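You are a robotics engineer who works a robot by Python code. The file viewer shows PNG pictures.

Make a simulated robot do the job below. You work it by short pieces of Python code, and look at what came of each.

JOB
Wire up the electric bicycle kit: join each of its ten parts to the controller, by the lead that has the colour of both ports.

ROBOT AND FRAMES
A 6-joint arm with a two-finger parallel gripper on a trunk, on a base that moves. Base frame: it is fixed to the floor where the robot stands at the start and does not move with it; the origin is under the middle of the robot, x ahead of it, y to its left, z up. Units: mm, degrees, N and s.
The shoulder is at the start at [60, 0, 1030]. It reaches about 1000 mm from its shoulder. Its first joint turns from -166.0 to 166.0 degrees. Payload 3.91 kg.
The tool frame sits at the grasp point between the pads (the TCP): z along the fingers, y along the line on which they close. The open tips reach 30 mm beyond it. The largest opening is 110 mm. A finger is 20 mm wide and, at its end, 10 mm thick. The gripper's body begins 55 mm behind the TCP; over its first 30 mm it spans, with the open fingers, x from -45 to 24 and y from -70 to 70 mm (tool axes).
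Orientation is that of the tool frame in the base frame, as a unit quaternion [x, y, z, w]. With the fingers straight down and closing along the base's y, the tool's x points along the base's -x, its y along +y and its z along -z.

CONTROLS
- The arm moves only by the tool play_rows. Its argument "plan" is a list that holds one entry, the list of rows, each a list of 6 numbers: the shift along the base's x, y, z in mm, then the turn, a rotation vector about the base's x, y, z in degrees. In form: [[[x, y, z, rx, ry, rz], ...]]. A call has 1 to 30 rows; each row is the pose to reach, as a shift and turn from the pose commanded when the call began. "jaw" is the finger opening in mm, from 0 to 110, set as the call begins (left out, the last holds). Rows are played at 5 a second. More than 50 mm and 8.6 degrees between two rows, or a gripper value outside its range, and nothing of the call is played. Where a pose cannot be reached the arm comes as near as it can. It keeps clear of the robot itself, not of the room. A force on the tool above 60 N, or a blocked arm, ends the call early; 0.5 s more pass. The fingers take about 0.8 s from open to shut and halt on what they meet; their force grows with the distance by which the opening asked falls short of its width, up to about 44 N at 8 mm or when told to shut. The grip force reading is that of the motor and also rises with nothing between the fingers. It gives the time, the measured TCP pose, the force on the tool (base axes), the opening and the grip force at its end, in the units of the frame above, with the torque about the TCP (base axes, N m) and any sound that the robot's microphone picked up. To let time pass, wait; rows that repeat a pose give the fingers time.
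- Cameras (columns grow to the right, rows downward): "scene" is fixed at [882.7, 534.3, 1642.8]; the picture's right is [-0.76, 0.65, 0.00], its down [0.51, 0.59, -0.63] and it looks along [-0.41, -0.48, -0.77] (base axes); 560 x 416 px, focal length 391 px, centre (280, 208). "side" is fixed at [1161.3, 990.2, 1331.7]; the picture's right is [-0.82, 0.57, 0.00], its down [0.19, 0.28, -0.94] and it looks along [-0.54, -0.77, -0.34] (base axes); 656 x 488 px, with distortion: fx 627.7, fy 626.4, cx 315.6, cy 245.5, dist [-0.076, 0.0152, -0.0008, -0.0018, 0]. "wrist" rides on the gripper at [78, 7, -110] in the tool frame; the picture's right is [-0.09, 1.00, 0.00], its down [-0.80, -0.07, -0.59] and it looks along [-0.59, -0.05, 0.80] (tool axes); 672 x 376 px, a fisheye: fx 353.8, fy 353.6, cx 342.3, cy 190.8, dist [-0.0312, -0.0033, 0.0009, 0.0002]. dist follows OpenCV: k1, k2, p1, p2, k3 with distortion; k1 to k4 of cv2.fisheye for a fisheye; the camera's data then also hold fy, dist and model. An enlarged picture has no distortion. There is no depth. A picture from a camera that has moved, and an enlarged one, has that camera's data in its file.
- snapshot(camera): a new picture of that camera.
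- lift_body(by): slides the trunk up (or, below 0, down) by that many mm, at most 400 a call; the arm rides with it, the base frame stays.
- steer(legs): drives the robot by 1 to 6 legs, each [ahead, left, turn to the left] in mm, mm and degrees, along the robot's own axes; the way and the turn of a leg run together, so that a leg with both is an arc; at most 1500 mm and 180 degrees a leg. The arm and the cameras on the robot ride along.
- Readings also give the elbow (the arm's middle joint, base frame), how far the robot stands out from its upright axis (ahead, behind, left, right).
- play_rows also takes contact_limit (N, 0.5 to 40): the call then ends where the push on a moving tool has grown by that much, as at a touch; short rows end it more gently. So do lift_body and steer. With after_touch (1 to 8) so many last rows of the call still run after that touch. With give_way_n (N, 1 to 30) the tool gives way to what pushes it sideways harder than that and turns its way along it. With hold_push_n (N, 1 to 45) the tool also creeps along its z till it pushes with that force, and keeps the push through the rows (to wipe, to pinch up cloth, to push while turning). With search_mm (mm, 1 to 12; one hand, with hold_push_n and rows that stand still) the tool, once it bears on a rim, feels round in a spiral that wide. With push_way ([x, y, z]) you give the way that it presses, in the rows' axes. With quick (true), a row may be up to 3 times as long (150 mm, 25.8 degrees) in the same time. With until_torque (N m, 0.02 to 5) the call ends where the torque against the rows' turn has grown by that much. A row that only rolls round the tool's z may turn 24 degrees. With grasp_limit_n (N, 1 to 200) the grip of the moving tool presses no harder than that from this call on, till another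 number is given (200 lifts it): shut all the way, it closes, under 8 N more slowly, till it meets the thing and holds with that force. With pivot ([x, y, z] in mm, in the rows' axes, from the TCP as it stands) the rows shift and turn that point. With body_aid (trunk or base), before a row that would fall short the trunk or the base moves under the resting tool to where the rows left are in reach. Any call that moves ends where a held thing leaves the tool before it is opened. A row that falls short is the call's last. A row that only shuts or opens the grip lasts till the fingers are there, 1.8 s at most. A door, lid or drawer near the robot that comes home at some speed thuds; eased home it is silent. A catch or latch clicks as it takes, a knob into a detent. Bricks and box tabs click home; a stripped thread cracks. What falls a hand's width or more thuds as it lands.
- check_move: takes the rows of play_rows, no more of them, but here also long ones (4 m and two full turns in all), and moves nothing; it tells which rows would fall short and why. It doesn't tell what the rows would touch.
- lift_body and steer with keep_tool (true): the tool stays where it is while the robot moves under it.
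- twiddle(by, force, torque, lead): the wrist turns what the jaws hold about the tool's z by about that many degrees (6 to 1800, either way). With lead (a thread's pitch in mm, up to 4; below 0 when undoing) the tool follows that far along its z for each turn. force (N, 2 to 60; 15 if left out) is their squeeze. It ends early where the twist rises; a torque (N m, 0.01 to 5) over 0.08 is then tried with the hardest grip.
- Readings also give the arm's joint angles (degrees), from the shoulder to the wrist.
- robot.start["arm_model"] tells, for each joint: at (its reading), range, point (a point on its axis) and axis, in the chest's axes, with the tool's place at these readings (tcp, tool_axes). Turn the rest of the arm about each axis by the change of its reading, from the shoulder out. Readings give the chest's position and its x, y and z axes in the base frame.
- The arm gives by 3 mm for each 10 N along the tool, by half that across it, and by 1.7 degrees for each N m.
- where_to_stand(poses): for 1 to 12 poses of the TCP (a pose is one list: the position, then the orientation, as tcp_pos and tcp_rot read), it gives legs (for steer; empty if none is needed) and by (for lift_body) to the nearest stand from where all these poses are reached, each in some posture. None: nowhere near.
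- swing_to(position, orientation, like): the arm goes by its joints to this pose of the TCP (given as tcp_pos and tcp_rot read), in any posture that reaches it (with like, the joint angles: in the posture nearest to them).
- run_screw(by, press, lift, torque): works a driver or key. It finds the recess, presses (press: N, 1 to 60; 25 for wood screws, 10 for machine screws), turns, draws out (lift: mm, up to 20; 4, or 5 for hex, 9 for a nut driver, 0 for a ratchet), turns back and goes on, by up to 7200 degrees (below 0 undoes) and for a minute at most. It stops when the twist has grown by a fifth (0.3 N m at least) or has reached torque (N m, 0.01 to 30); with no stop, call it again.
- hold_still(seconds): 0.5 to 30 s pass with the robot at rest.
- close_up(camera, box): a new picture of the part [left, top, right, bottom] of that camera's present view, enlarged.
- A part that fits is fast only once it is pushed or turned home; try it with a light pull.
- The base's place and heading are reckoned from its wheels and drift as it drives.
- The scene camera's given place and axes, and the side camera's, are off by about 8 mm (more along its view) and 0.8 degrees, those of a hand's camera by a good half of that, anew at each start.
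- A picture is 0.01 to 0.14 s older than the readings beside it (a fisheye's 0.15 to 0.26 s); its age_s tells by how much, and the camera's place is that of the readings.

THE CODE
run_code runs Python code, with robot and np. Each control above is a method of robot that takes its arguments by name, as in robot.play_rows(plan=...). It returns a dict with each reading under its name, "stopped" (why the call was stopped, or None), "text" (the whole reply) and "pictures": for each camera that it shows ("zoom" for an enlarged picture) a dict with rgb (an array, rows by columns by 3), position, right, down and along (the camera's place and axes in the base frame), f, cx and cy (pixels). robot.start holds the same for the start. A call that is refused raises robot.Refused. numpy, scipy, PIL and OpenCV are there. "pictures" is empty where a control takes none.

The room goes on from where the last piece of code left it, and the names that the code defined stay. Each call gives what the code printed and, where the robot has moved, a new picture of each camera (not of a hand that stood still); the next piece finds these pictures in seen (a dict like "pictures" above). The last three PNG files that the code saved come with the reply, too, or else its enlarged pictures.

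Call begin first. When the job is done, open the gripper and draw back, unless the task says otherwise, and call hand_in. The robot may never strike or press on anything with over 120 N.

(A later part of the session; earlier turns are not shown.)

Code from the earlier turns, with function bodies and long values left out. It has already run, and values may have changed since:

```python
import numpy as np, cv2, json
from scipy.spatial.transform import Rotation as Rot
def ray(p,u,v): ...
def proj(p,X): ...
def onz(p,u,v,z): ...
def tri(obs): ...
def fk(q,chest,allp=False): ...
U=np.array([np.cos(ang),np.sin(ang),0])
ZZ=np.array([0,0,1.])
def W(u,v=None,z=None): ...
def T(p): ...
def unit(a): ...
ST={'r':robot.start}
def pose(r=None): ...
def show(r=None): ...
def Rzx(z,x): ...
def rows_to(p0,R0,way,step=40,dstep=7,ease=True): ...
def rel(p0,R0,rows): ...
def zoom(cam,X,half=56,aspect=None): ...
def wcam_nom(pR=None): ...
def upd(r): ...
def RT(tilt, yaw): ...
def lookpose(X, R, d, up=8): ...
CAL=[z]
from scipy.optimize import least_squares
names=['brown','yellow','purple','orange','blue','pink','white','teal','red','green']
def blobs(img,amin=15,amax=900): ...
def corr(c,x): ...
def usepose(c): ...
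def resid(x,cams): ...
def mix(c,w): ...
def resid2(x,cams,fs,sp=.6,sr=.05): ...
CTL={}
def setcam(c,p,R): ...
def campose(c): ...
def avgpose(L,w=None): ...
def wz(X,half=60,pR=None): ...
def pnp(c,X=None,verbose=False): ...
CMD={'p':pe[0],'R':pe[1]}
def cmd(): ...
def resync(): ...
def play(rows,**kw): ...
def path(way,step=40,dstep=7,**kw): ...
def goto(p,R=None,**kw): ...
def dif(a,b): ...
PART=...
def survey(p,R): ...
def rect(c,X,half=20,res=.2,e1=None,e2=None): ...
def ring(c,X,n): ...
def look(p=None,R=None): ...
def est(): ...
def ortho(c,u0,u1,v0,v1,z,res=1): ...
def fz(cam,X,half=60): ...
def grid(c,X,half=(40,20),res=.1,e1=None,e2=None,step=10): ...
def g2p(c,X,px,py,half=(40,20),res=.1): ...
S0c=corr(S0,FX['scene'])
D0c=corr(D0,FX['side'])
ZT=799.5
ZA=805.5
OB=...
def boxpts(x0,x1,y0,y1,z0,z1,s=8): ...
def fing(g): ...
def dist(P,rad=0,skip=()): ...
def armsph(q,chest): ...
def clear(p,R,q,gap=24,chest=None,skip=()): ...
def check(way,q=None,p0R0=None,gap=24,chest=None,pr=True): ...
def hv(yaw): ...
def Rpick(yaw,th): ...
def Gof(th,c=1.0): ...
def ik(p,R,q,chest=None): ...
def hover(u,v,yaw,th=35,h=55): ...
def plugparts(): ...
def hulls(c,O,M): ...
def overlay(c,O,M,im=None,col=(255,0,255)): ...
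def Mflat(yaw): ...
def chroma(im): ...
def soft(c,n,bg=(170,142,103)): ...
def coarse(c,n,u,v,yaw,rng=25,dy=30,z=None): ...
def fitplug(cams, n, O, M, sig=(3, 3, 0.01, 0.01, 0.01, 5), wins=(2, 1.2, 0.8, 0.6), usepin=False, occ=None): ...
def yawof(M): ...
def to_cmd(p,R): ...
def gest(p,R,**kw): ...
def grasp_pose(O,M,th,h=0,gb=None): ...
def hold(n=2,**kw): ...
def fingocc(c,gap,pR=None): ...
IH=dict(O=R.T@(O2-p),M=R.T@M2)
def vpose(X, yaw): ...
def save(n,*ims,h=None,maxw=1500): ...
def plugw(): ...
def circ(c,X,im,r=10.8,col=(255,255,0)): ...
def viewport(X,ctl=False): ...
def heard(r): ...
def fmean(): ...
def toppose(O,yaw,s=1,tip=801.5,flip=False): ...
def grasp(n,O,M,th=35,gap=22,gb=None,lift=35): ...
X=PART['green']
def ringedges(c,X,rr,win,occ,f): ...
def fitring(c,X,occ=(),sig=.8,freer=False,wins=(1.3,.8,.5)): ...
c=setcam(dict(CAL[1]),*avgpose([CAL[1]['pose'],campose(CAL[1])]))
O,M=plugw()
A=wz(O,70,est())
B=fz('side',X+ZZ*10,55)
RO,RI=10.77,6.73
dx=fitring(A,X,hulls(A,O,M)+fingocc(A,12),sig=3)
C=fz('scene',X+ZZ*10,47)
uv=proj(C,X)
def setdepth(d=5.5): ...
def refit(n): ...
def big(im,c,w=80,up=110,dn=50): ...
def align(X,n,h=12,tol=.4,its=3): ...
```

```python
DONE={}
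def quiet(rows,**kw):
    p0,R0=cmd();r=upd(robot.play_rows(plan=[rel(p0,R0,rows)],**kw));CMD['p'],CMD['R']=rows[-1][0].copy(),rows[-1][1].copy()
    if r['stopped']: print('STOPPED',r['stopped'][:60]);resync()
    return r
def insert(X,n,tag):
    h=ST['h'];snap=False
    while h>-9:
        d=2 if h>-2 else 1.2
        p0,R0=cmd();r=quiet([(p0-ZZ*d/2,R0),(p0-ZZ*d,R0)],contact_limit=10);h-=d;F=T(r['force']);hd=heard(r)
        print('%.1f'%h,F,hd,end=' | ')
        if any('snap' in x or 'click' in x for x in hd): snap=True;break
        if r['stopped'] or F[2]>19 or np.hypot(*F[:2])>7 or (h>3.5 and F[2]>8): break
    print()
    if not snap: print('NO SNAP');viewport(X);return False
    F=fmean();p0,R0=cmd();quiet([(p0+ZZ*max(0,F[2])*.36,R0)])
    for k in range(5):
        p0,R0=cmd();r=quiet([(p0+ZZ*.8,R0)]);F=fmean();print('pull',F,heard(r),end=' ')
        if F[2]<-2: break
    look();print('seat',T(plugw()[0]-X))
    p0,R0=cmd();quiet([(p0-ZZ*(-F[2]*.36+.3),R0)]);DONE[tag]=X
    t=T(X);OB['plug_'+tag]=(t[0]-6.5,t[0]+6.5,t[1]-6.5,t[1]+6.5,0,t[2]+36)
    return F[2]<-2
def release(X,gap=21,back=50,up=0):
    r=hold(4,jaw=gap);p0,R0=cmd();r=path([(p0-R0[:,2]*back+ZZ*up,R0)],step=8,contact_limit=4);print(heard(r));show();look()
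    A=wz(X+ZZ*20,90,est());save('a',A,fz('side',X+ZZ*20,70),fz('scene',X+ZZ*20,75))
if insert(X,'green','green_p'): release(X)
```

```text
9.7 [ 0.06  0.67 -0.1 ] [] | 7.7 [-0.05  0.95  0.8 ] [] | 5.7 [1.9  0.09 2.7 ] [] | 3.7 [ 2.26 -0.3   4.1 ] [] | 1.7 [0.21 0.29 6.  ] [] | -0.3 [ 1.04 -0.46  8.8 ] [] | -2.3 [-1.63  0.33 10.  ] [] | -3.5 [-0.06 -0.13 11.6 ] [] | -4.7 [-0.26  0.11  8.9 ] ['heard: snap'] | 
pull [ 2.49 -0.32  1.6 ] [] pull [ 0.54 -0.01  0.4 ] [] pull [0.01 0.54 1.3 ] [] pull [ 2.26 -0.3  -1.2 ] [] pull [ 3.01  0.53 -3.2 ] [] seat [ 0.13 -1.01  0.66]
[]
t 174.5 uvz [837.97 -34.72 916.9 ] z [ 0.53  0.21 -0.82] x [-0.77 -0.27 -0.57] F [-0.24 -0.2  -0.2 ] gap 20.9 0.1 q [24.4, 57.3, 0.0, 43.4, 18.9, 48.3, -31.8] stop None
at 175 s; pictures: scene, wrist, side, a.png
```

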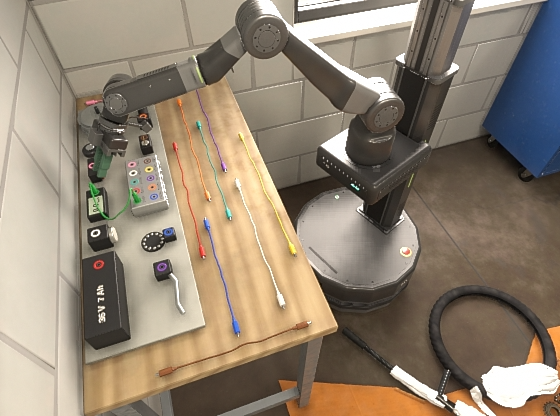

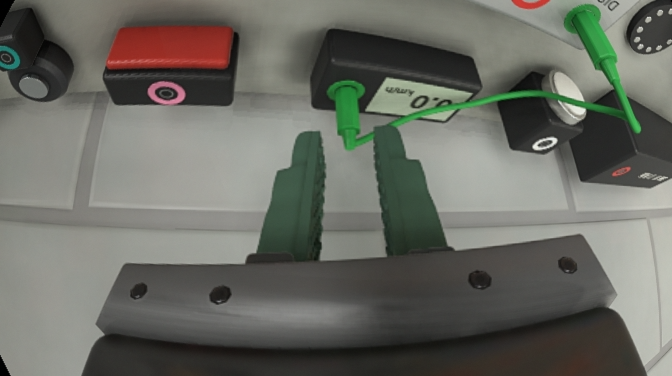

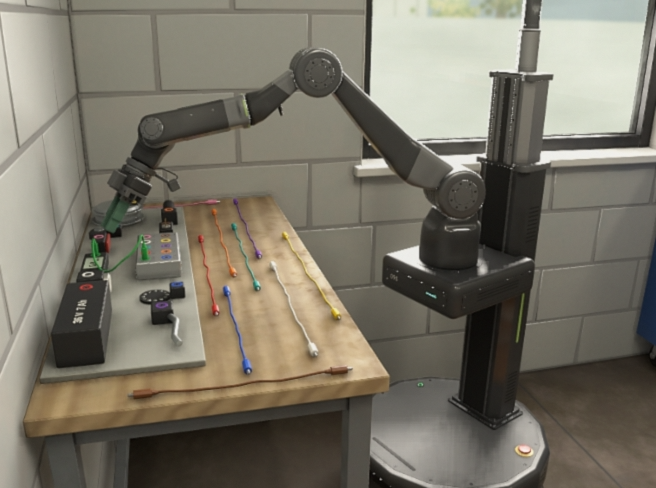

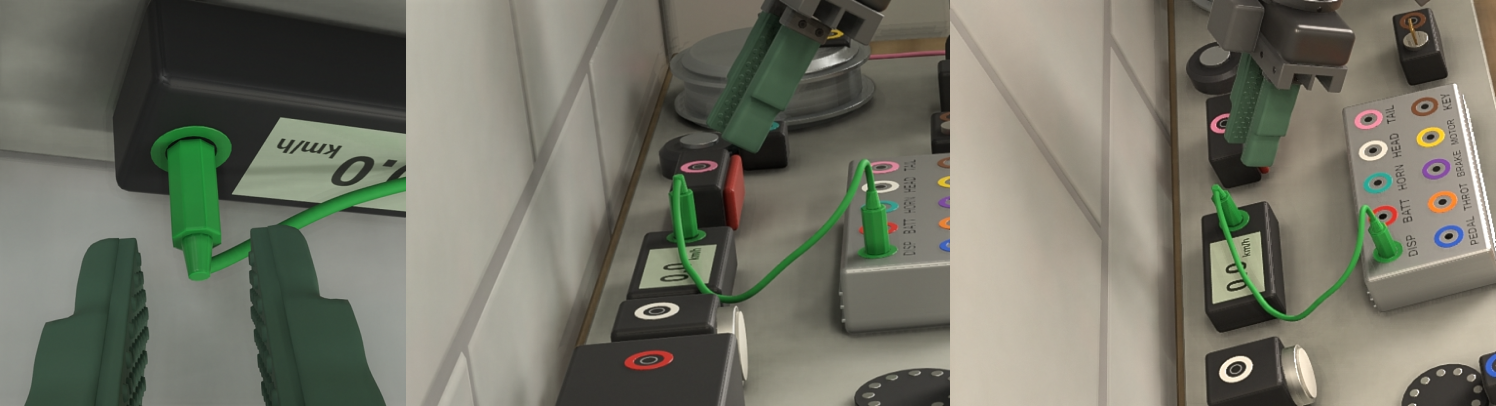

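```python
p0,R0=cmd()
way=[(p0-R0[:,2]*40+ZZ*60,R0),(W(680,-200,1060),RT(10,-30)),(W(580,-380,1000),RT(0,-70))];c=check(way)
path(way,jaw=30);upd(robot.hold_still(seconds=.5));s1=look();show()
goto(W(580,-400,920),RT(0,-85));upd(robot.hold_still(seconds=.5));s2=look();show()
save('a',s1,s2)
```

```text
chk err 0.0 margin 27 step 4 min|q6| 48 [(46.7, 'plug_green_p'), (93.4, 'wall'), (125.8, 'wallR')] qend [53. 50.  0. 42. -0. 88. 38.]
t 178.9 uvz [ 579.81 -378.76  998.8 ] z [ 0.01  0.01 -1.  ] x [-0.34  0.94  0.01] F [-0.06 -0.13 -1.6 ] gap 30.4 0.0 q [53.1, 49.8, 0.0, 41.7, 0.5, 88.4, 38.1] stop None
t 180.4 uvz [ 578.09 -398.95  920.7 ] z [ 0.01 -0.   -1.  ] x [-0.08  1.   -0.  ] F [-0.01 -0.54 -0.3 ] gap 30.4 0.0 q [54.5, 54.3, 0.0, 46.3, 0.1, 79.1, 51.9] stop None
at 180 s; pictures: scene, wrist, side, a.png
```

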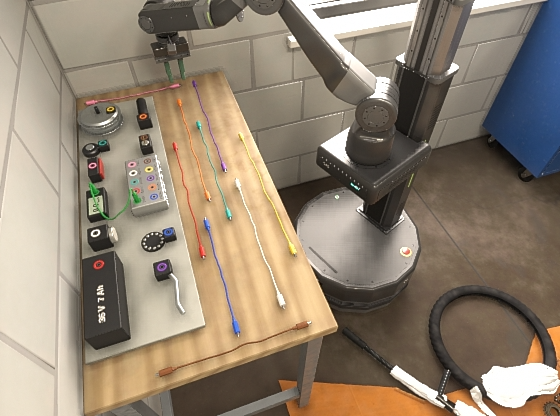

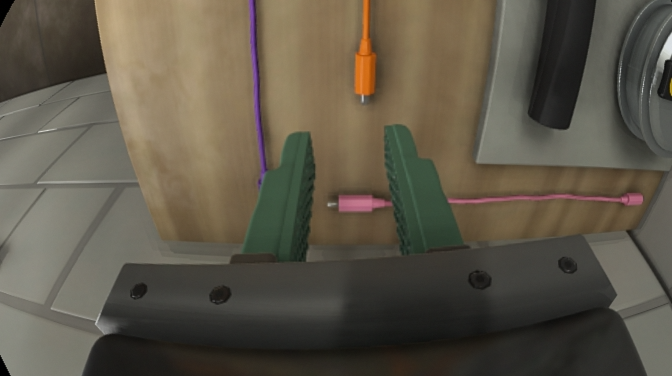

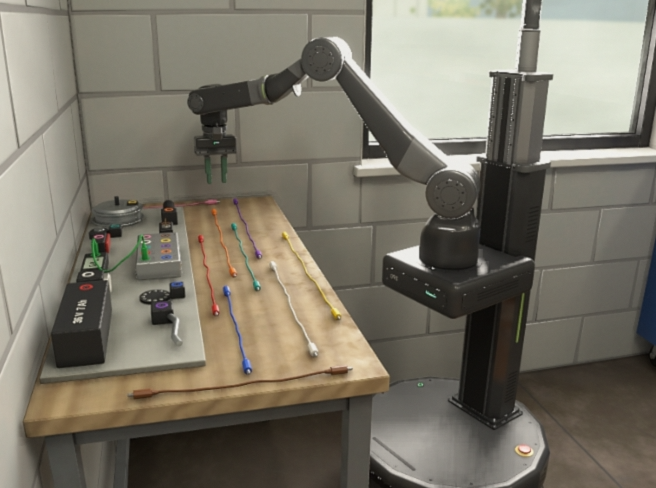

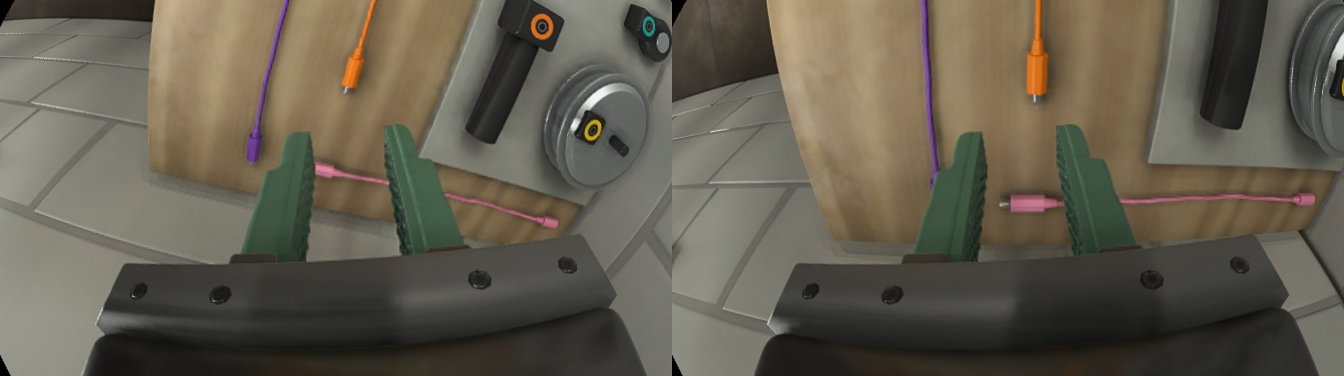

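```python
for a,b in [((30,207),(1,237)),((112,121),(108,183))]:
    pass
ims=[]
for vw in(-560,-580,-610):
    a=rect(s1,W(300,vw,600),(300,250),1.5,U,-ZZ)[0];b=rect(s2,W(300,vw,600),(300,250),1.5,U,-ZZ)[0];c=rect(S0c,W(300,vw,600),(300,250),1.5,U,-ZZ)[0]
    ims.append(np.stack([a[...,1],b[...,1],b[...,1]],-1))
save('a',*ims)
ims=[]
for vw in(-560,-580,-610):
    a=rect(S0c,W(600,vw,1000),(350,250),1.5,-U,-ZZ)[0];b=rect(D0c,W(600,vw,1000),(350,250),1.5,-U,-ZZ)[0]
    ims.append(np.stack([a[...,1],b[...,1],b[...,1]],-1))
save('b',*ims)
A=wz(W(590,-500,ZA),60,est());O,M=coarse(A,'pink',585,-500,180);O,M=fitplug([A],'pink',O,M,occ=[fingocc(A,30)]);print(T(O),yawof(M))
print('far tip',T(onz(s2,643,199,ZA)),'edge',T(onz(s2,300,243,ZT)),T(onz(s2,560,236,ZT)))
```

```text
fit [ 0.17 -2.56  0.    0.    0.   -3.1 ] n 119 mean -0.87 med|r| 0.71
[ 574.16 -497.01  805.5 ] 179.8960762024873
far tip [ 909.18 -497.47  805.5 ] edge [ 538.92 -546.81  799.5 ] [ 804.29 -548.87  799.5 ]
at 180 s; pictures: a.png, b.png
```

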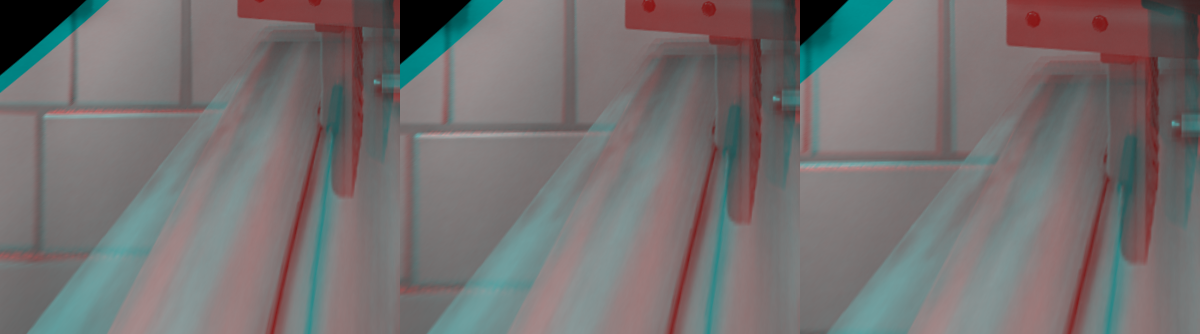

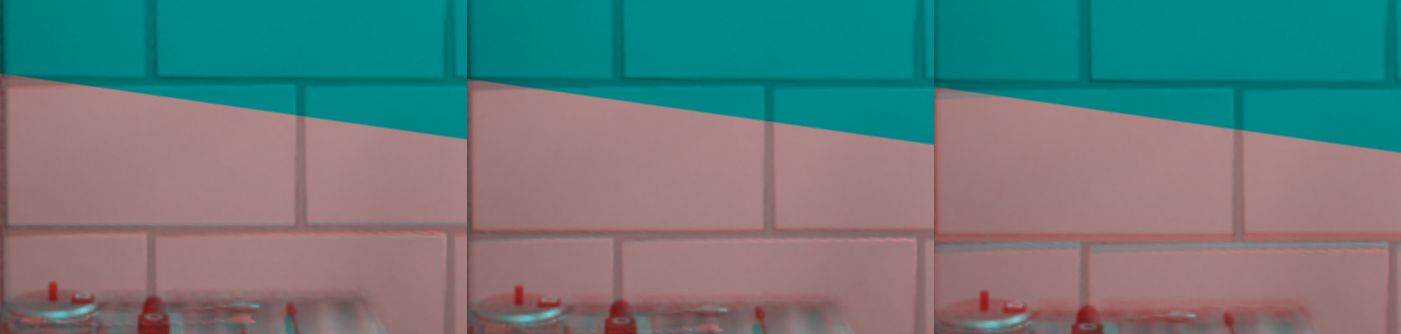

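```python
print('sill',T(tri([(S0c,290,43),(D0c,355,172)])[0]))
OB['wallR']=(-1000,1500,-1500,-568,0,3000)
def rolltop(O,yaw,roll,s=-12,hz=3.6):
    R=Rot.from_rotvec(hv(yaw)*np.radians(roll)).as_matrix()@Rpick(yaw,90)
    P=O+hv(yaw)*s;P=np.array([P[0],P[1],ZA])
    return P+R[:,2]*(ZA-ZT-hz)-R[:,2]*30,R
p,R=rolltop(O,180,11);print(T(R[:,2]))
way=[(W(585,-420,930),Rpick(220,90)),(p-R[:,2]*50,R),(p-R[:,2]*16,R)];c=check(way+[(p,R)],gap=20)
if c['ok'] and T(R[:,2])[1]<0:
    path(way,step=20,jaw=20);upd(robot.hold_still(seconds=.5));look();show()
    A=wz(O-M[:,0]*12,70,est());O,M=fitplug([A],'pink',O,M,occ=[fingocc(A,20)]);print(T(O),yawof(M));save('a',overlay(A,O,M),fz('side',O+ZZ*60,90))
```

```text
sill [ 122.74 -549.25  863.52]
[-0.   -0.19 -0.98]
chk err 0.0 margin 32 step 4 min|q6| 67 [(-0.2, 'table'), (18.0, 'wallR'), (56.1, 'wallR')] qend [ 58.  66.   0.  41. -10.  67. -33.]
t 186.5 uvz [ 586.23 -488.78  848.7 ] z [-0.   -0.18 -0.98] x [-1. -0.  0.] F [0.06 0.67 0.2 ] gap 20.2 0.0 q [57.7, 64.5, 0.0, 40.1, -9.2, 69.4, -33.8] stop None
fit [ 0.96  0.36  0.    0.    0.   -0.01] n 103 mean -0.22 med|r| 0.26
[ 573.19 -497.36  805.5 ] 179.881887478015
at 186 s; pictures: scene, wrist, side, a.png
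```

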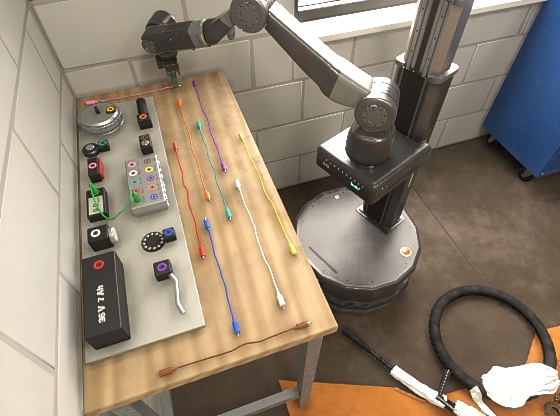

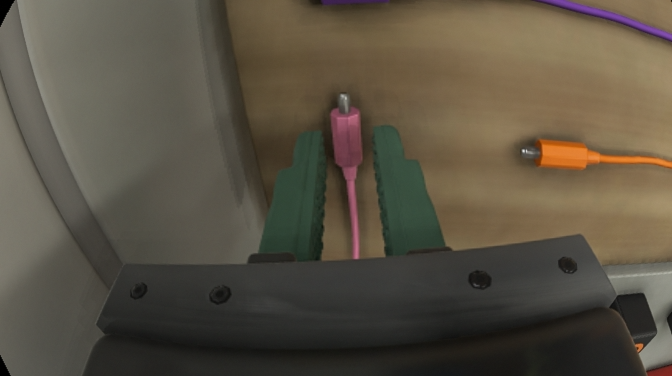

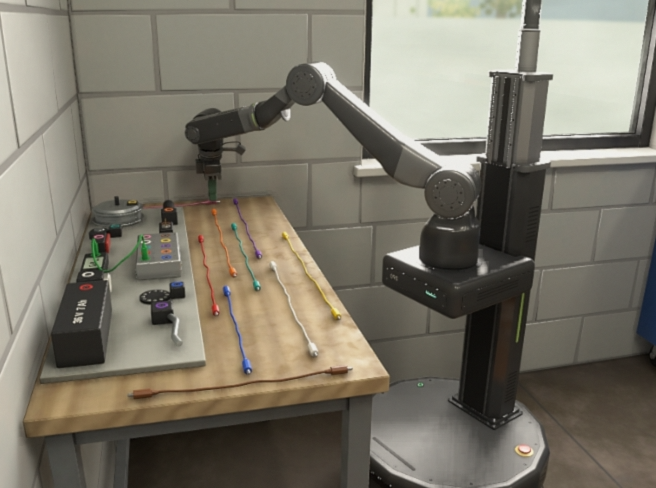

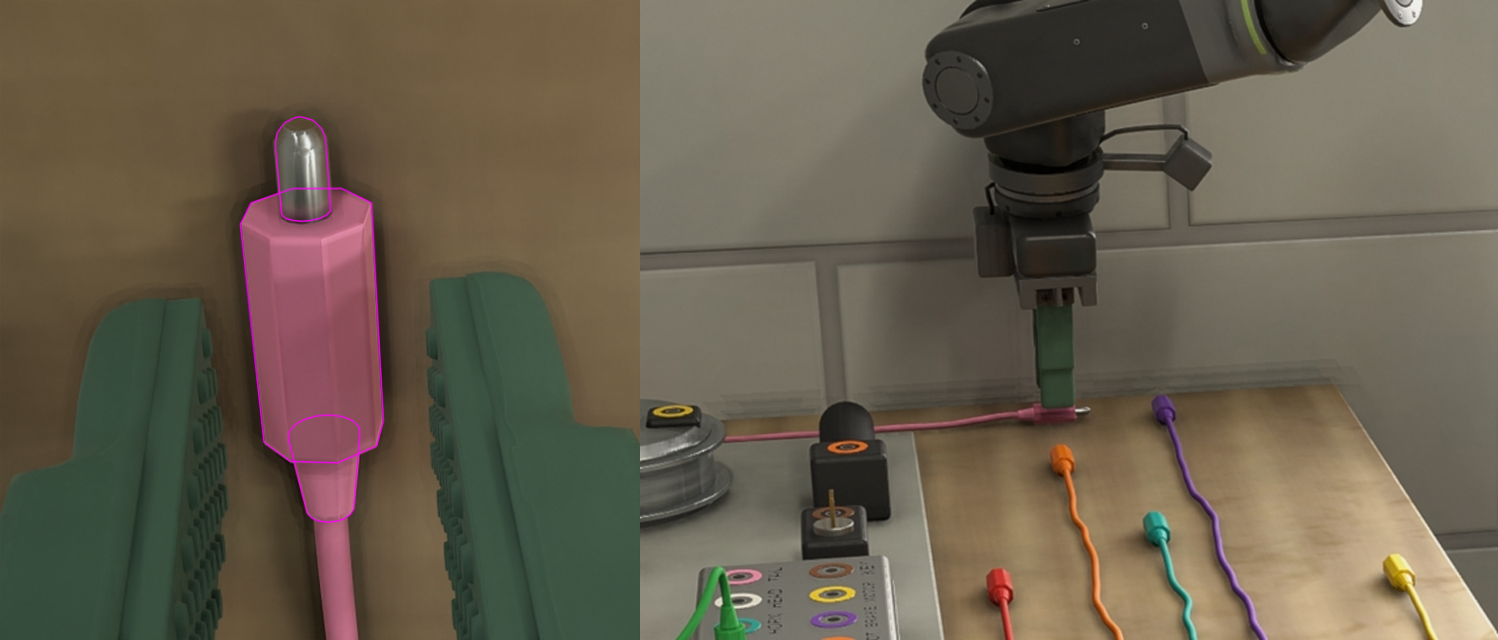

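```python
p,R=rolltop(O,180,11)
gest(p-R[:,2]*4,R,step=6,jaw=18);p0,R0=cmd();r=quiet([(p0+R0[:,2]*k,R0) for k in(1,2,3,4,5)],contact_limit=3);show()
p0,R0=cmd();quiet([(p0+ZZ*.4,R0)]);r=hold(5,jaw=0);show()
if 10<r['finger_gap']<12.5:
    p0,R0=cmd()
    way=[(p0+ZZ*30,R0),(W(500,-478,930),R0),(W(480,-465,1040),R0),(W(490,-400,1160),Rpick(170,90)),(W(600,-200,1170),Rpick(130,90))];c=check(way,gap=12)
    if c['ok']:
        path(way[:3],step=20);show();B=fz('scene',W(650,-480,880),90);path(way[3:],step=20);upd(robot.hold_still(seconds=3));look();show()
        save('a',B,fz('side',W(600,-200,1000),170))
```

```text
STOPPED stopped in row 5: the force on the tool changed by as much a
t 189.4 uvz [ 585.31 -491.93  832.3 ] z [-0.   -0.19 -0.98] x [-1. -0.  0.] F [0.05 0.98 1.2 ] gap 18.0 0.4 q [57.8, 65.6, 0.0, 40.3, -9.6, 67.7, -33.6] stop stopped in row 5: the force on the tool changed by as much as was asked; the commanded pose now lies on the row's line, as far along as the tool got
t 191.2 uvz [ 585.01 -491.72  832.3 ] z [-0.   -0.19 -0.98] x [-1.  0.  0.] F [-0.04  0.09  0.6 ] gap 11.6 43.8 q [57.8, 65.6, 0.0, 40.3, -9.6, 67.7, -33.6] stop None
chk err 0.0 margin 9 step 5 min|q6| 68 [(16.2, 'table'), (17.3, 'wallR'), (55.4, 'wallR')] qend [ 37.  37.   0.  36.  -0. 106.  34.]
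t 194.6 uvz [ 479.18 -464.45 1041.3 ] z [-0.   -0.19 -0.98] x [-1.  0.  0.] F [-0.45 -0.5  -0.8 ] gap 11.6 43.7 q [61.7, 42.4, 0.0, 50.3, -8.5, 80.3, -39.7] stop None
t 202.2 uvz [ 600.13 -199.15 1169.8 ] z [ 0.01 -0.   -1.  ] x [-0.64  0.77 -0.01] F [0.14 0.48 0.  ] gap 11.6 43.6 q [36.9, 37.3, 0.0, 36.2, -0.2, 106.1, 34.2] stop None
at 203 s; pictures: scene, wrist, side, a.png
```

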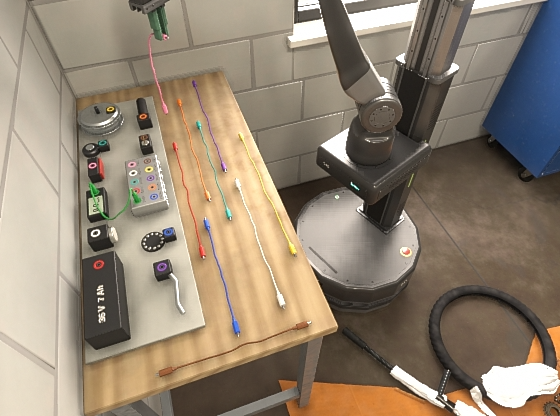

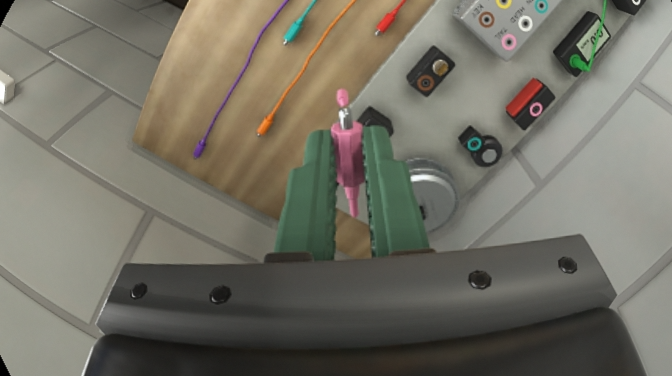

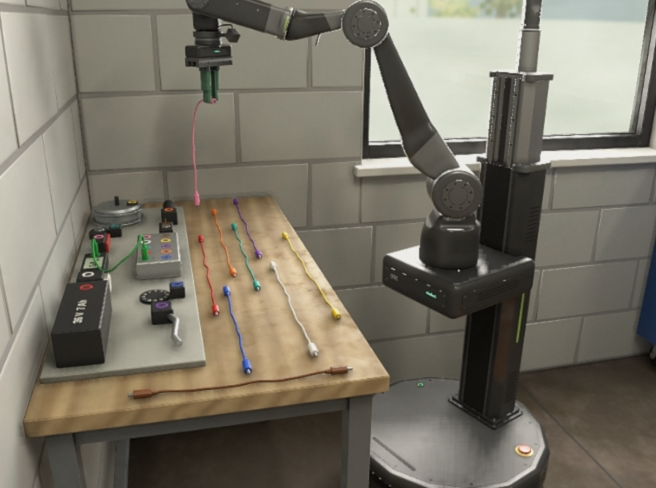

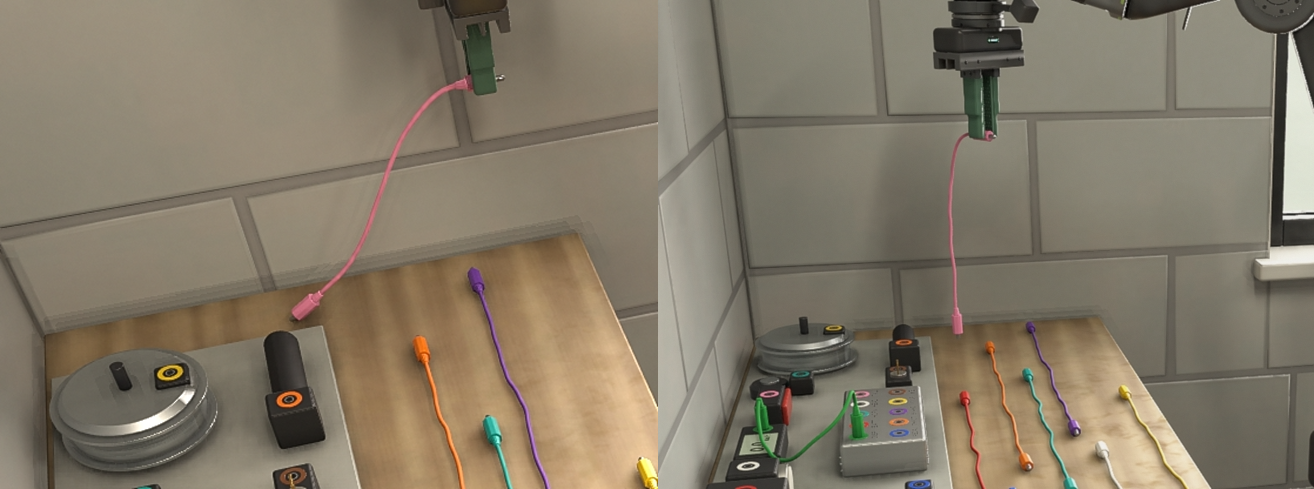

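```python
Xd,e=tri([(S0c,167,114),(D0c,198,207)]);print(T(Xd),e,T(Xd-est()[0]))
off=T(Xd-est()[0]);r_=np.hypot(*off[:2]);Hh=ZT-off[2];print(r_,Hh)
R=Rpick(90,90);v0=-255+r_
way=[(W(624,v0,Hh+25),R),(W(624,v0+3,Hh+2),R),(W(624,v0+35,Hh-14),R),(W(624,v0+90,Hh-55),R),(W(624,v0+150,Hh-120),R),(W(624,v0+205,Hh-205),R),(W(624,60,850),R)]
print([T(w[0]) for w in way]);c=check(way,gap=12)
if c['ok']:
    path(way[:1],step=12,dstep=4);upd(robot.hold_still(seconds=3));path(way[1:],step=12);upd(robot.hold_still(seconds=1));look();show()
    save('a',fz('scene',W(620,-90,820),90),fz('side',W(620,-90,830),90))
```

```text
[ 642.9  -266.24  860.95] [0.21 0.21] [  43.71  -66.29 -308.97]
79.40038340326747 1108.469014402071
[array([ 624.  , -175.6 , 1133.47]), array([ 624.  , -172.6 , 1110.47]), array([ 624.  , -140.6 , 1094.47]), array([ 624.  ,  -85.6 , 1053.47]), array([624.  , -25.6 , 988.47]), array([624.  ,  29.4 , 903.47]), array([624.,  60., 850.])]
chk err 0.1 margin 9 step 4 min|q6| 59 [(20.5, 'table'), (53.3, 'ctl'), (100.6, 'ctl')] qend [ 10.  47.   0.  74.  -0.  59. 101.]
t 217.6 uvz [623.28  61.67 851.6 ] z [-0. -0. -1.] x [-0.  1. -0.] F [ 0.19  0.61 -0.4 ] gap 11.6 44.3 q [10.6, 46.7, 0.0, 73.6, -0.2, 59.8, 100.7] stop None
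at 218 s; pictures: scene, wrist, side, a.png
```

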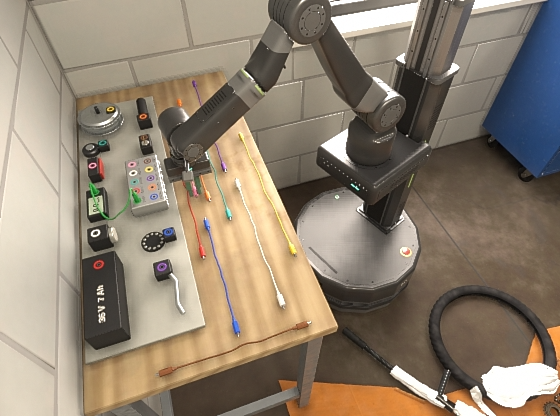

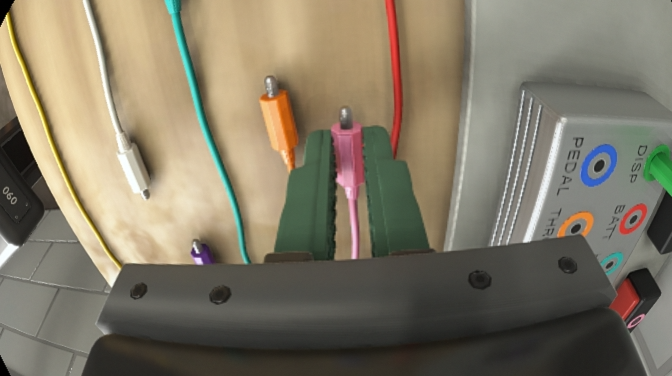

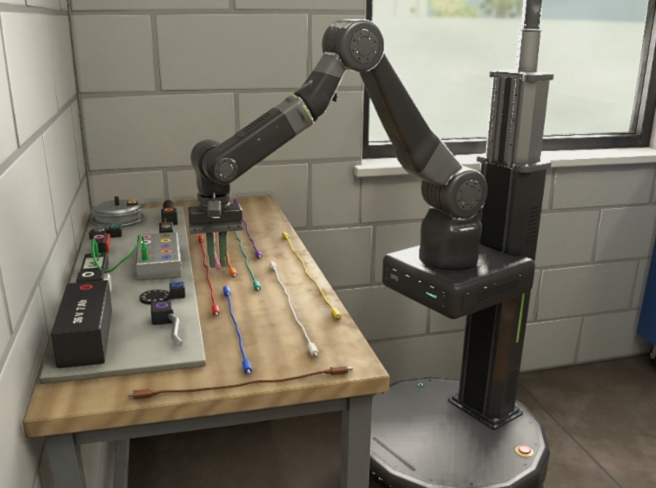

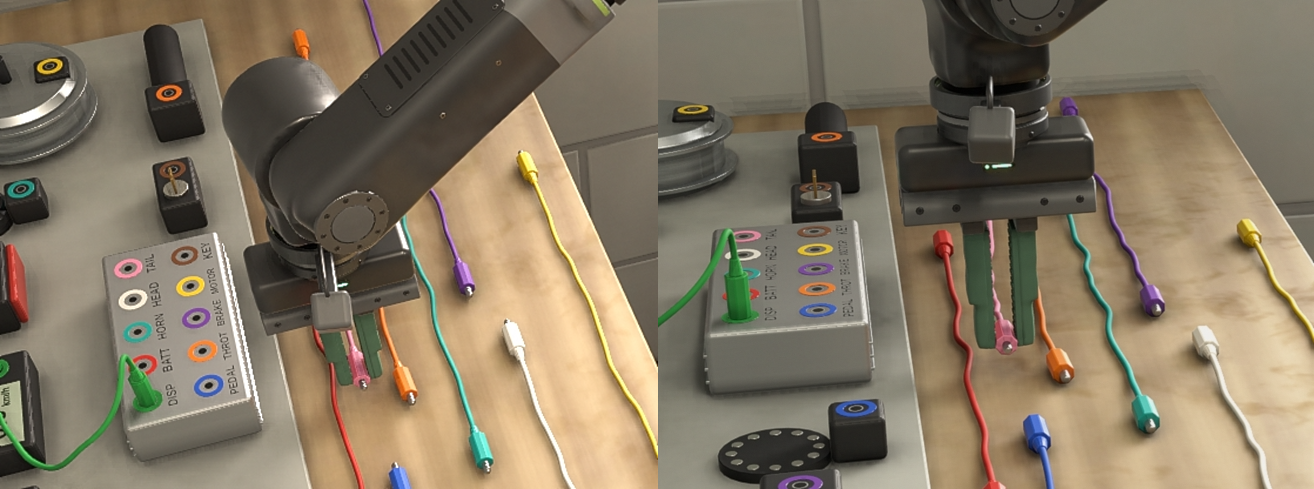

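```python
def find(n,u,v,yaw,gap,rng=25,dy=30,half=70):
    upd(robot.hold_still(seconds=.5));look()
    A=wz(W(u,v,ZA),half,est());O,M=coarse(A,n,u,v,yaw,rng,dy);O,M=fitplug([A],n,O,M,occ=[fingocc(A,gap)]);print(n,T(O),yawof(M))
    return O,M,overlay(A,O,M)
gest(W(622,60,838),Rpick(90,90),step=5);p0,R0=cmd();r=quiet([(p0-ZZ*k,R0) for k in range(1,8)],contact_limit=2.5);show()
hold(4,jaw=20);p0,R0=cmd();goto(p0+ZZ*45,step=15)
way=[hover(622,54,90,35,55)];c=check(way)
path(way,step=25);O,M,im=find('pink',622,60,90,20)
save('a',im,fz('scene',W(620,-150,820),80))
```

```text
STOPPED stopped in row 7: the force on the tool changed by as much a
t 220.4 uvz [623.26  60.05 833.5 ] z [-0. -0. -1.] x [-0.  1. -0.] F [ 0.73 -0.79  0.8 ] gap 11.6 44.0 q [10.6, 47.9, 0.0, 74.6, -0.2, 57.7, 100.7] stop stopped in row 7: the force on the tool changed by as much as was asked; the commanded pose now lies on the row's line, as far along as the tool got
chk err 0.0 margin 32 step 4 min|q6| 63 [(48.3, 'table'), (41.6, 'ctl'), (83.3, 'ctl')] qend [32. 52.  0. 65. 54. 83. 62.]
fit [-2.06  0.16  0.    0.    0.    0.09] n 120 mean -0.69 med|r| 0.24
pink [623.34  72.94 805.5 ] 90.088045428255
at 225 s; pictures: scene, wrist, side, a.png
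```

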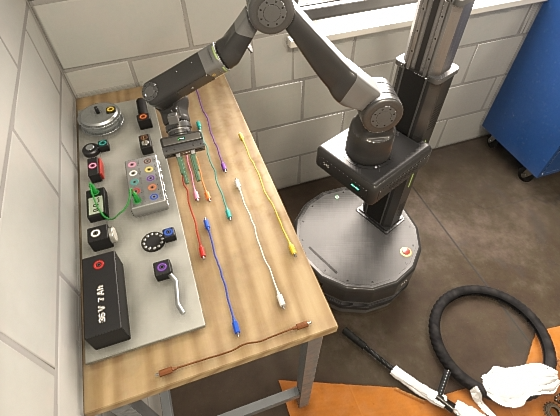

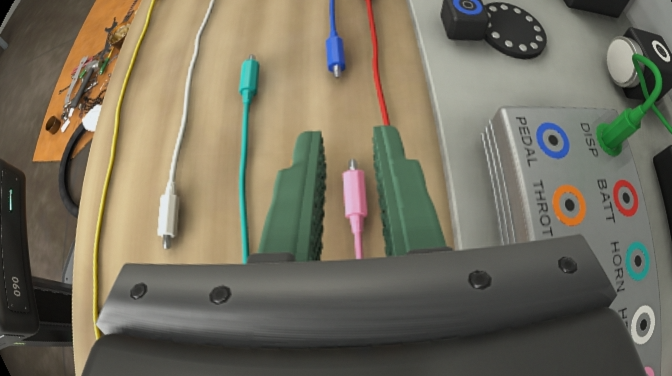

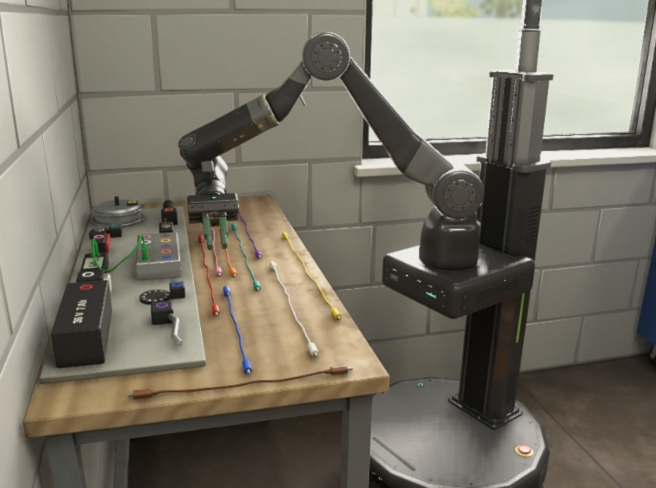

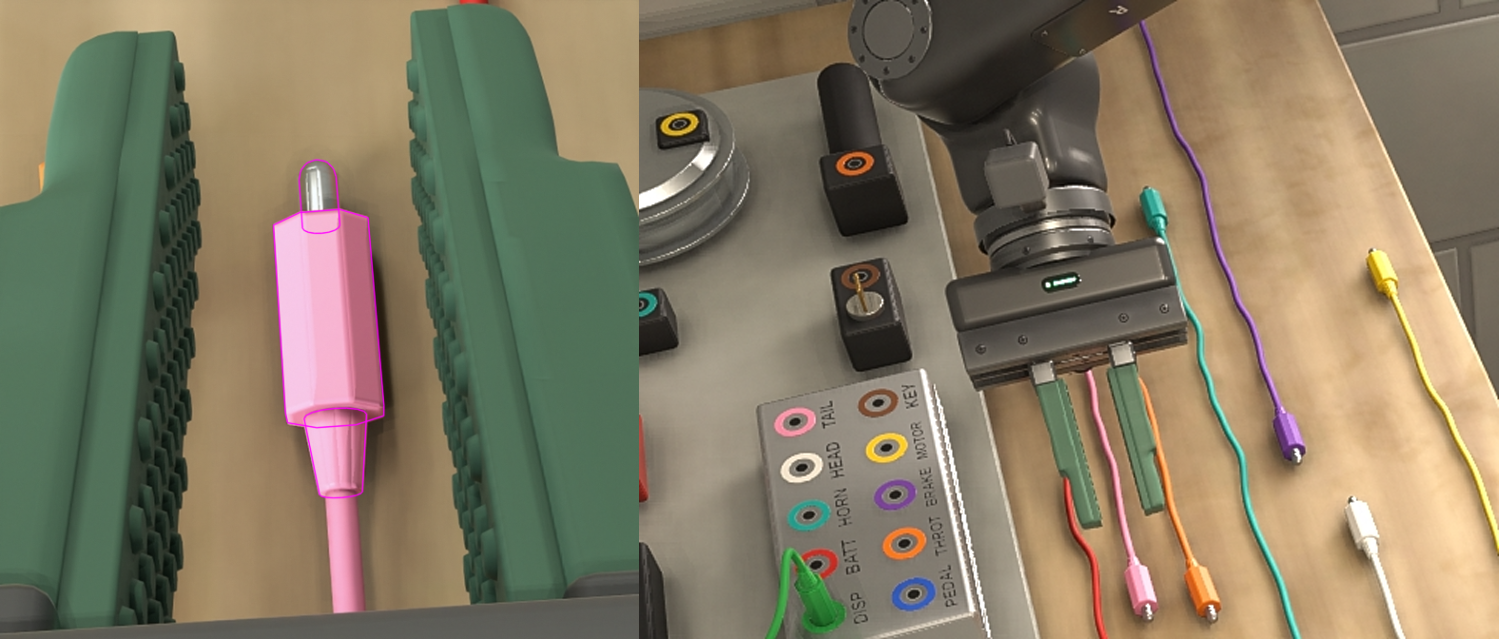

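```python
def grasp(n,O,M,th=35,gap=21,gb=None,lift=35):
    p,R=grasp_pose(O,M,th,9,gb);c=check([to_cmd(p,R),to_cmd(p-ZZ*9,R)],gap=gap)
    if not c['ok']: print('not ok');return
    r=gest(p,R,step=15,jaw=gap);upd(robot.hold_still(seconds=.5));look()
    A=wz(O-M[:,0]*12,70,est());O,M=fitplug([A],n,O,M,occ=[fingocc(A,gap)])
    gest(*grasp_pose(O,M,th,4,gb),step=20)
    p0,R0=cmd();r=quiet([(p0-ZZ*k,R0) for k in np.arange(1,8.5)],contact_limit=3)
    look();p,R=est();zc=(p+R@[-10,0,30])[2];print('corner z %.1f'%zc,'F',T(r['force']))
    if zc>802: print('too high; stop');save('a',wz(O-M[:,0]*12,70,est()),fz('scene',O,47));return
    p0,R0=cmd();quiet([(p0+ZZ*(.5+max(0,r['force'][2]-1)*.3),R0)]);look()
    A=wz(O-M[:,0]*12,70,est());O,M=fitplug([A],n,O,M,sig=(3,3,.5,.01,.01,5),occ=[fingocc(A,gap)]);p,R=est()
    IH.update(O=R.T@(O-p),M=R.T@M);print('in hand before',IH['O'],IH['M'][:,0],'depth %.2f'%(IH['M'][:,2]@(IH['O']-[-10,0,30])));IH['O'][1]=.1
    a=unit(IH['M'][:,0]*[1,0,1]);y=np.array([0,1.,0])*np.sign(IH['M'][1,1]);IH['M']=np.stack([a,y,np.cross(a,y)],1)
    r=hold(5,jaw=0);print('gap',r['finger_gap'],r['grip_force'])
    if not 10<r['finger_gap']<11.9: print('odd gap');look();save('a',wz(O-M[:,0]*12,70,est()),fz('scene',O,47));return
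    p0,R0=cmd();goto(p0+ZZ*lift,step=12);upd(robot.hold_still(seconds=0.5));look();show()
    setdepth(5.5);im=refit(n);save('a',im,fz('scene',plugw()[0],100));return True
grasp('pink',O,M,gap=20)
```

```text
chk err 0.1 margin 32 step 2 min|q6| 80 [(0.7, 'table'), (5.9, 'ctl'), (44.4, 'ctl')] qend [32. 57.  0. 65. 54. 80. 57.]
fit [ 0.25  0.57  0.   -0.    0.    0.06] n 121 mean -0.80 med|r| 0.46
STOPPED stopped in row 7: the force on the tool changed by as much a
corner z 800.6 F [-0.28 -0.11  0.6 ]
fit [-1.35 -0.41  2.23 -0.   -0.   -0.13] n 121 mean -0.05 med|r| 0.48
in hand before [ 4.26 -0.58 38.14] [ 0.57 -0.    0.82] depth 7.00
gap 11.2 44.9
t 233.0 uvz [624.09  37.74 860.7 ] z [-0.    0.82 -0.58] x [-0.    0.58  0.82] F [-0.22  0.02 -0.8 ] gap 11.2 43.7 q [32.3, 53.9, 0.0, 64.9, 54.0, 81.9, 60.1] stop None
fit [ 0.86 -0.13  0.    0.    0.   -0.58] n 37 mean -0.76 med|r| 0.84
IH [ 3.53  0.23 39.7 ] [0.57 0.01 0.82] depth 5.50
at 233 s; pictures: scene, wrist, side, a.png
```

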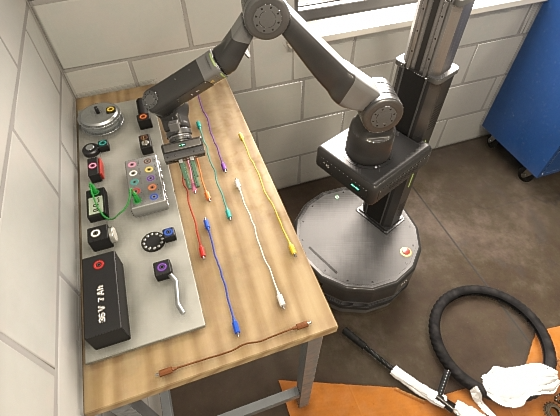

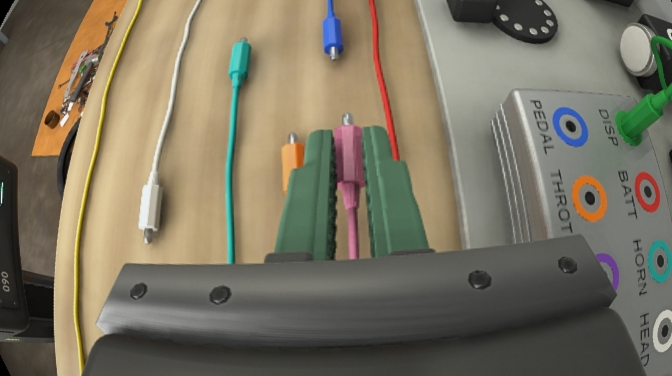

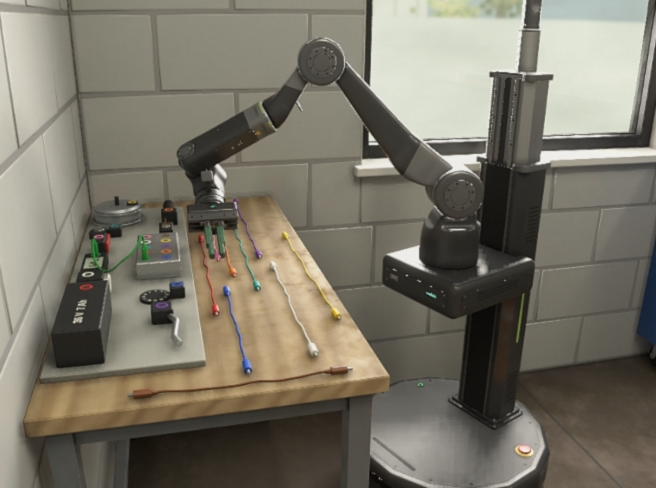

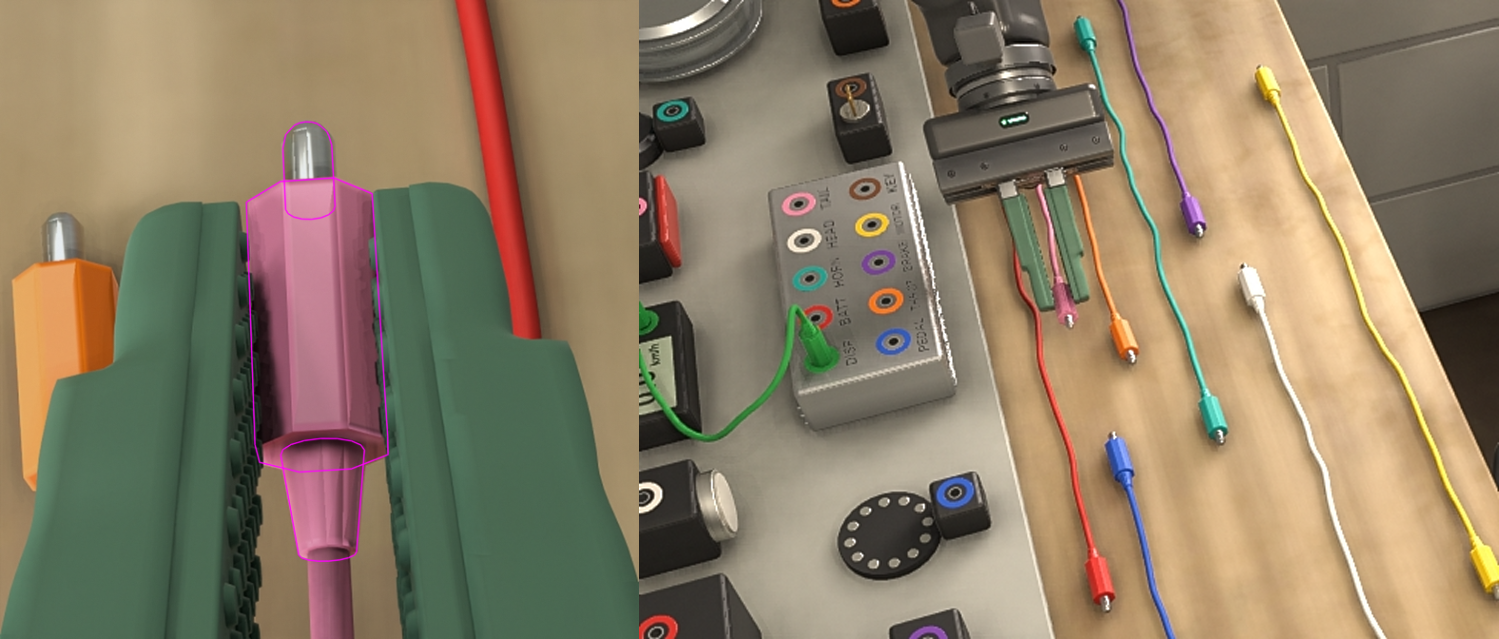

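```python
X=CTL['pink']
way=[vpose(W(624,-20,885),-90),vpose(W(690,-30,888),-75),vpose(W(740,-55,885),-60),vpose(X+ZZ*28,-50),vpose(X+ZZ*14,-50)]
c=check(way,gap=12)
if c['ok']:
    path(way[:-1],step=18,dstep=6);path(way[-1:],step=7);show();align(X,'pink')
```

```text
chk err 0.0 margin 33 step 4 min|q6| 48 [(17.9, 'ctl'), (28.3, 'ctl'), (74.1, 'ctl')] qend [ 16.  53.   0.  65. -40.  48.  79.]
t 239.5 uvz [761.35 -62.83 900.9 ] z [ 0.36 -0.45 -0.82] x [-0.53  0.62 -0.58] F [-0.72  0.47 -0.9 ] gap 11.2 44.3 q [16.1, 53.2, 0.0, 65.4, -40.5, 47.5, 79.1] stop None
ring shift [-0.06  0.07 -0.3 ] bias [-0.48 -0.    0.  ] n 157 med 0.41
err [-0.09  0.09 12.83] axis [ 0. -0. -1.]
at 240 s; pictures: scene, wrist, side, a.png
```

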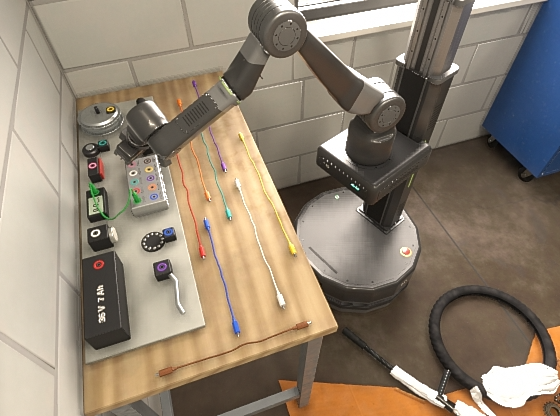

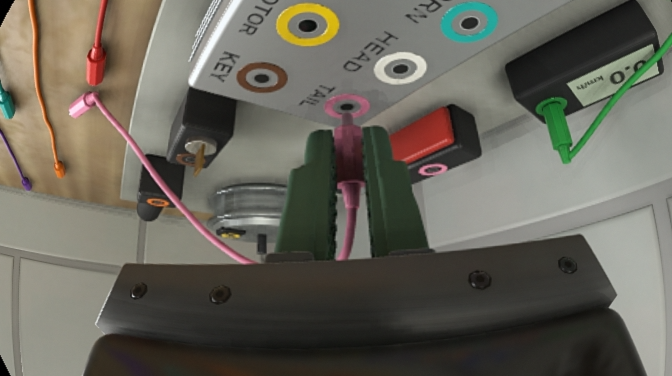

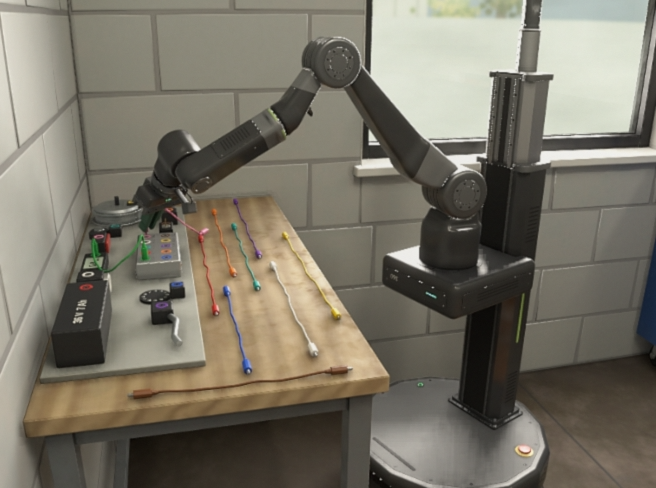

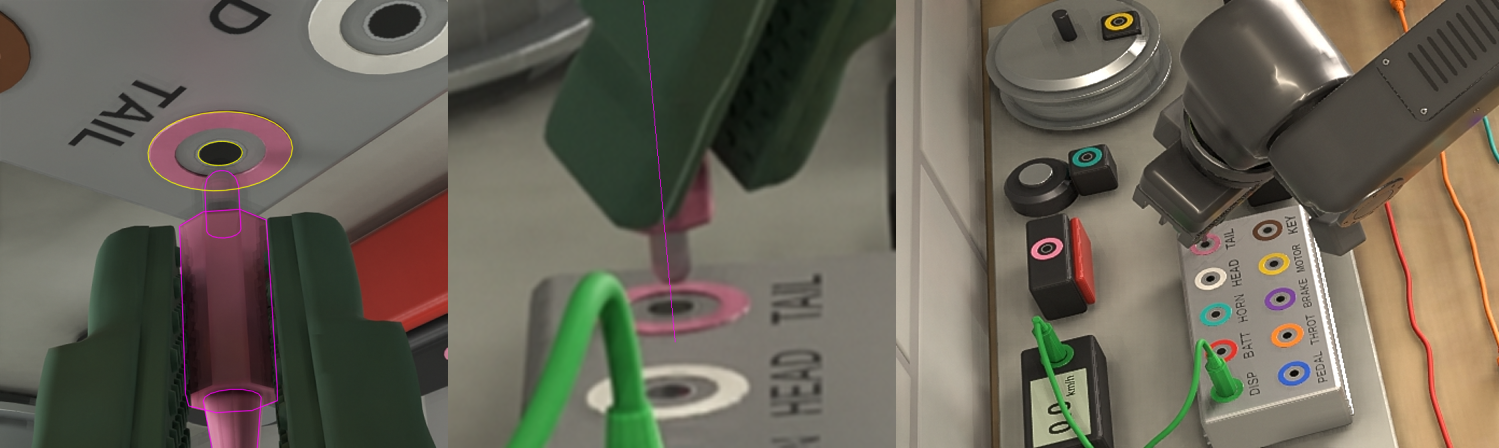

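```python
if insert(X,'pink','pink_c'):
    release(X);p0,R0=cmd()
    way=[(p0+ZZ*50,R0),(W(640,-100,1020),RT(0,-30))];c=check(way);path(way);upd(robot.hold_still(seconds=.5));s=look()
    save('b',grid(s,W(680,-170,ZA),(130,100),.35,step=20),fz('side',W(680,-170,830),70))
```

```text
10.8 [0.66 0.79 0.6 ] [] | 8.8 [ 0.67 -0.06  0.3 ] [] | 6.8 [-0.01 -1.08  1.  ] [] | 4.8 [ 1.76 -0.39  3.7 ] [] | 2.8 [ 1.4  -0.85  4.  ] [] | 0.8 [ 0.41 -1.34  7.5 ] [] | -1.2 [ 0.55 -2.25 10.6 ] [] | -3.2 [ 2.09 -0.69  8.5 ] ['heard: snap'] | 
pull [ 2.47 -1.4   0.3 ] [] pull [ 2.67 -0.79 -0.8 ] [] pull [ 2.1  -3.48 -3.3 ] [] seat [ 0.19 -0.72  0.73]
[]
t 253.9 uvz [743.91 -41.38 929.  ] z [ 0.37 -0.44 -0.82] x [-0.54  0.62 -0.57] F [-0.35  0.08 -0.3 ] gap 21.1 0.1 q [13.8, 49.2, 0.0, 67.8, -39.5, 50.0, 79.4] stop None
chk err 0.0 margin 31 step 6 min|q6| 50 [(41.8, 'plug_pink_c'), (124.4, 'ctl'), (151.2, 'plug_pink_c')] qend [27. 40.  0. 56. -0. 84. 25.]
at 256 s; pictures: scene, wrist, side, a.png, b.png
```

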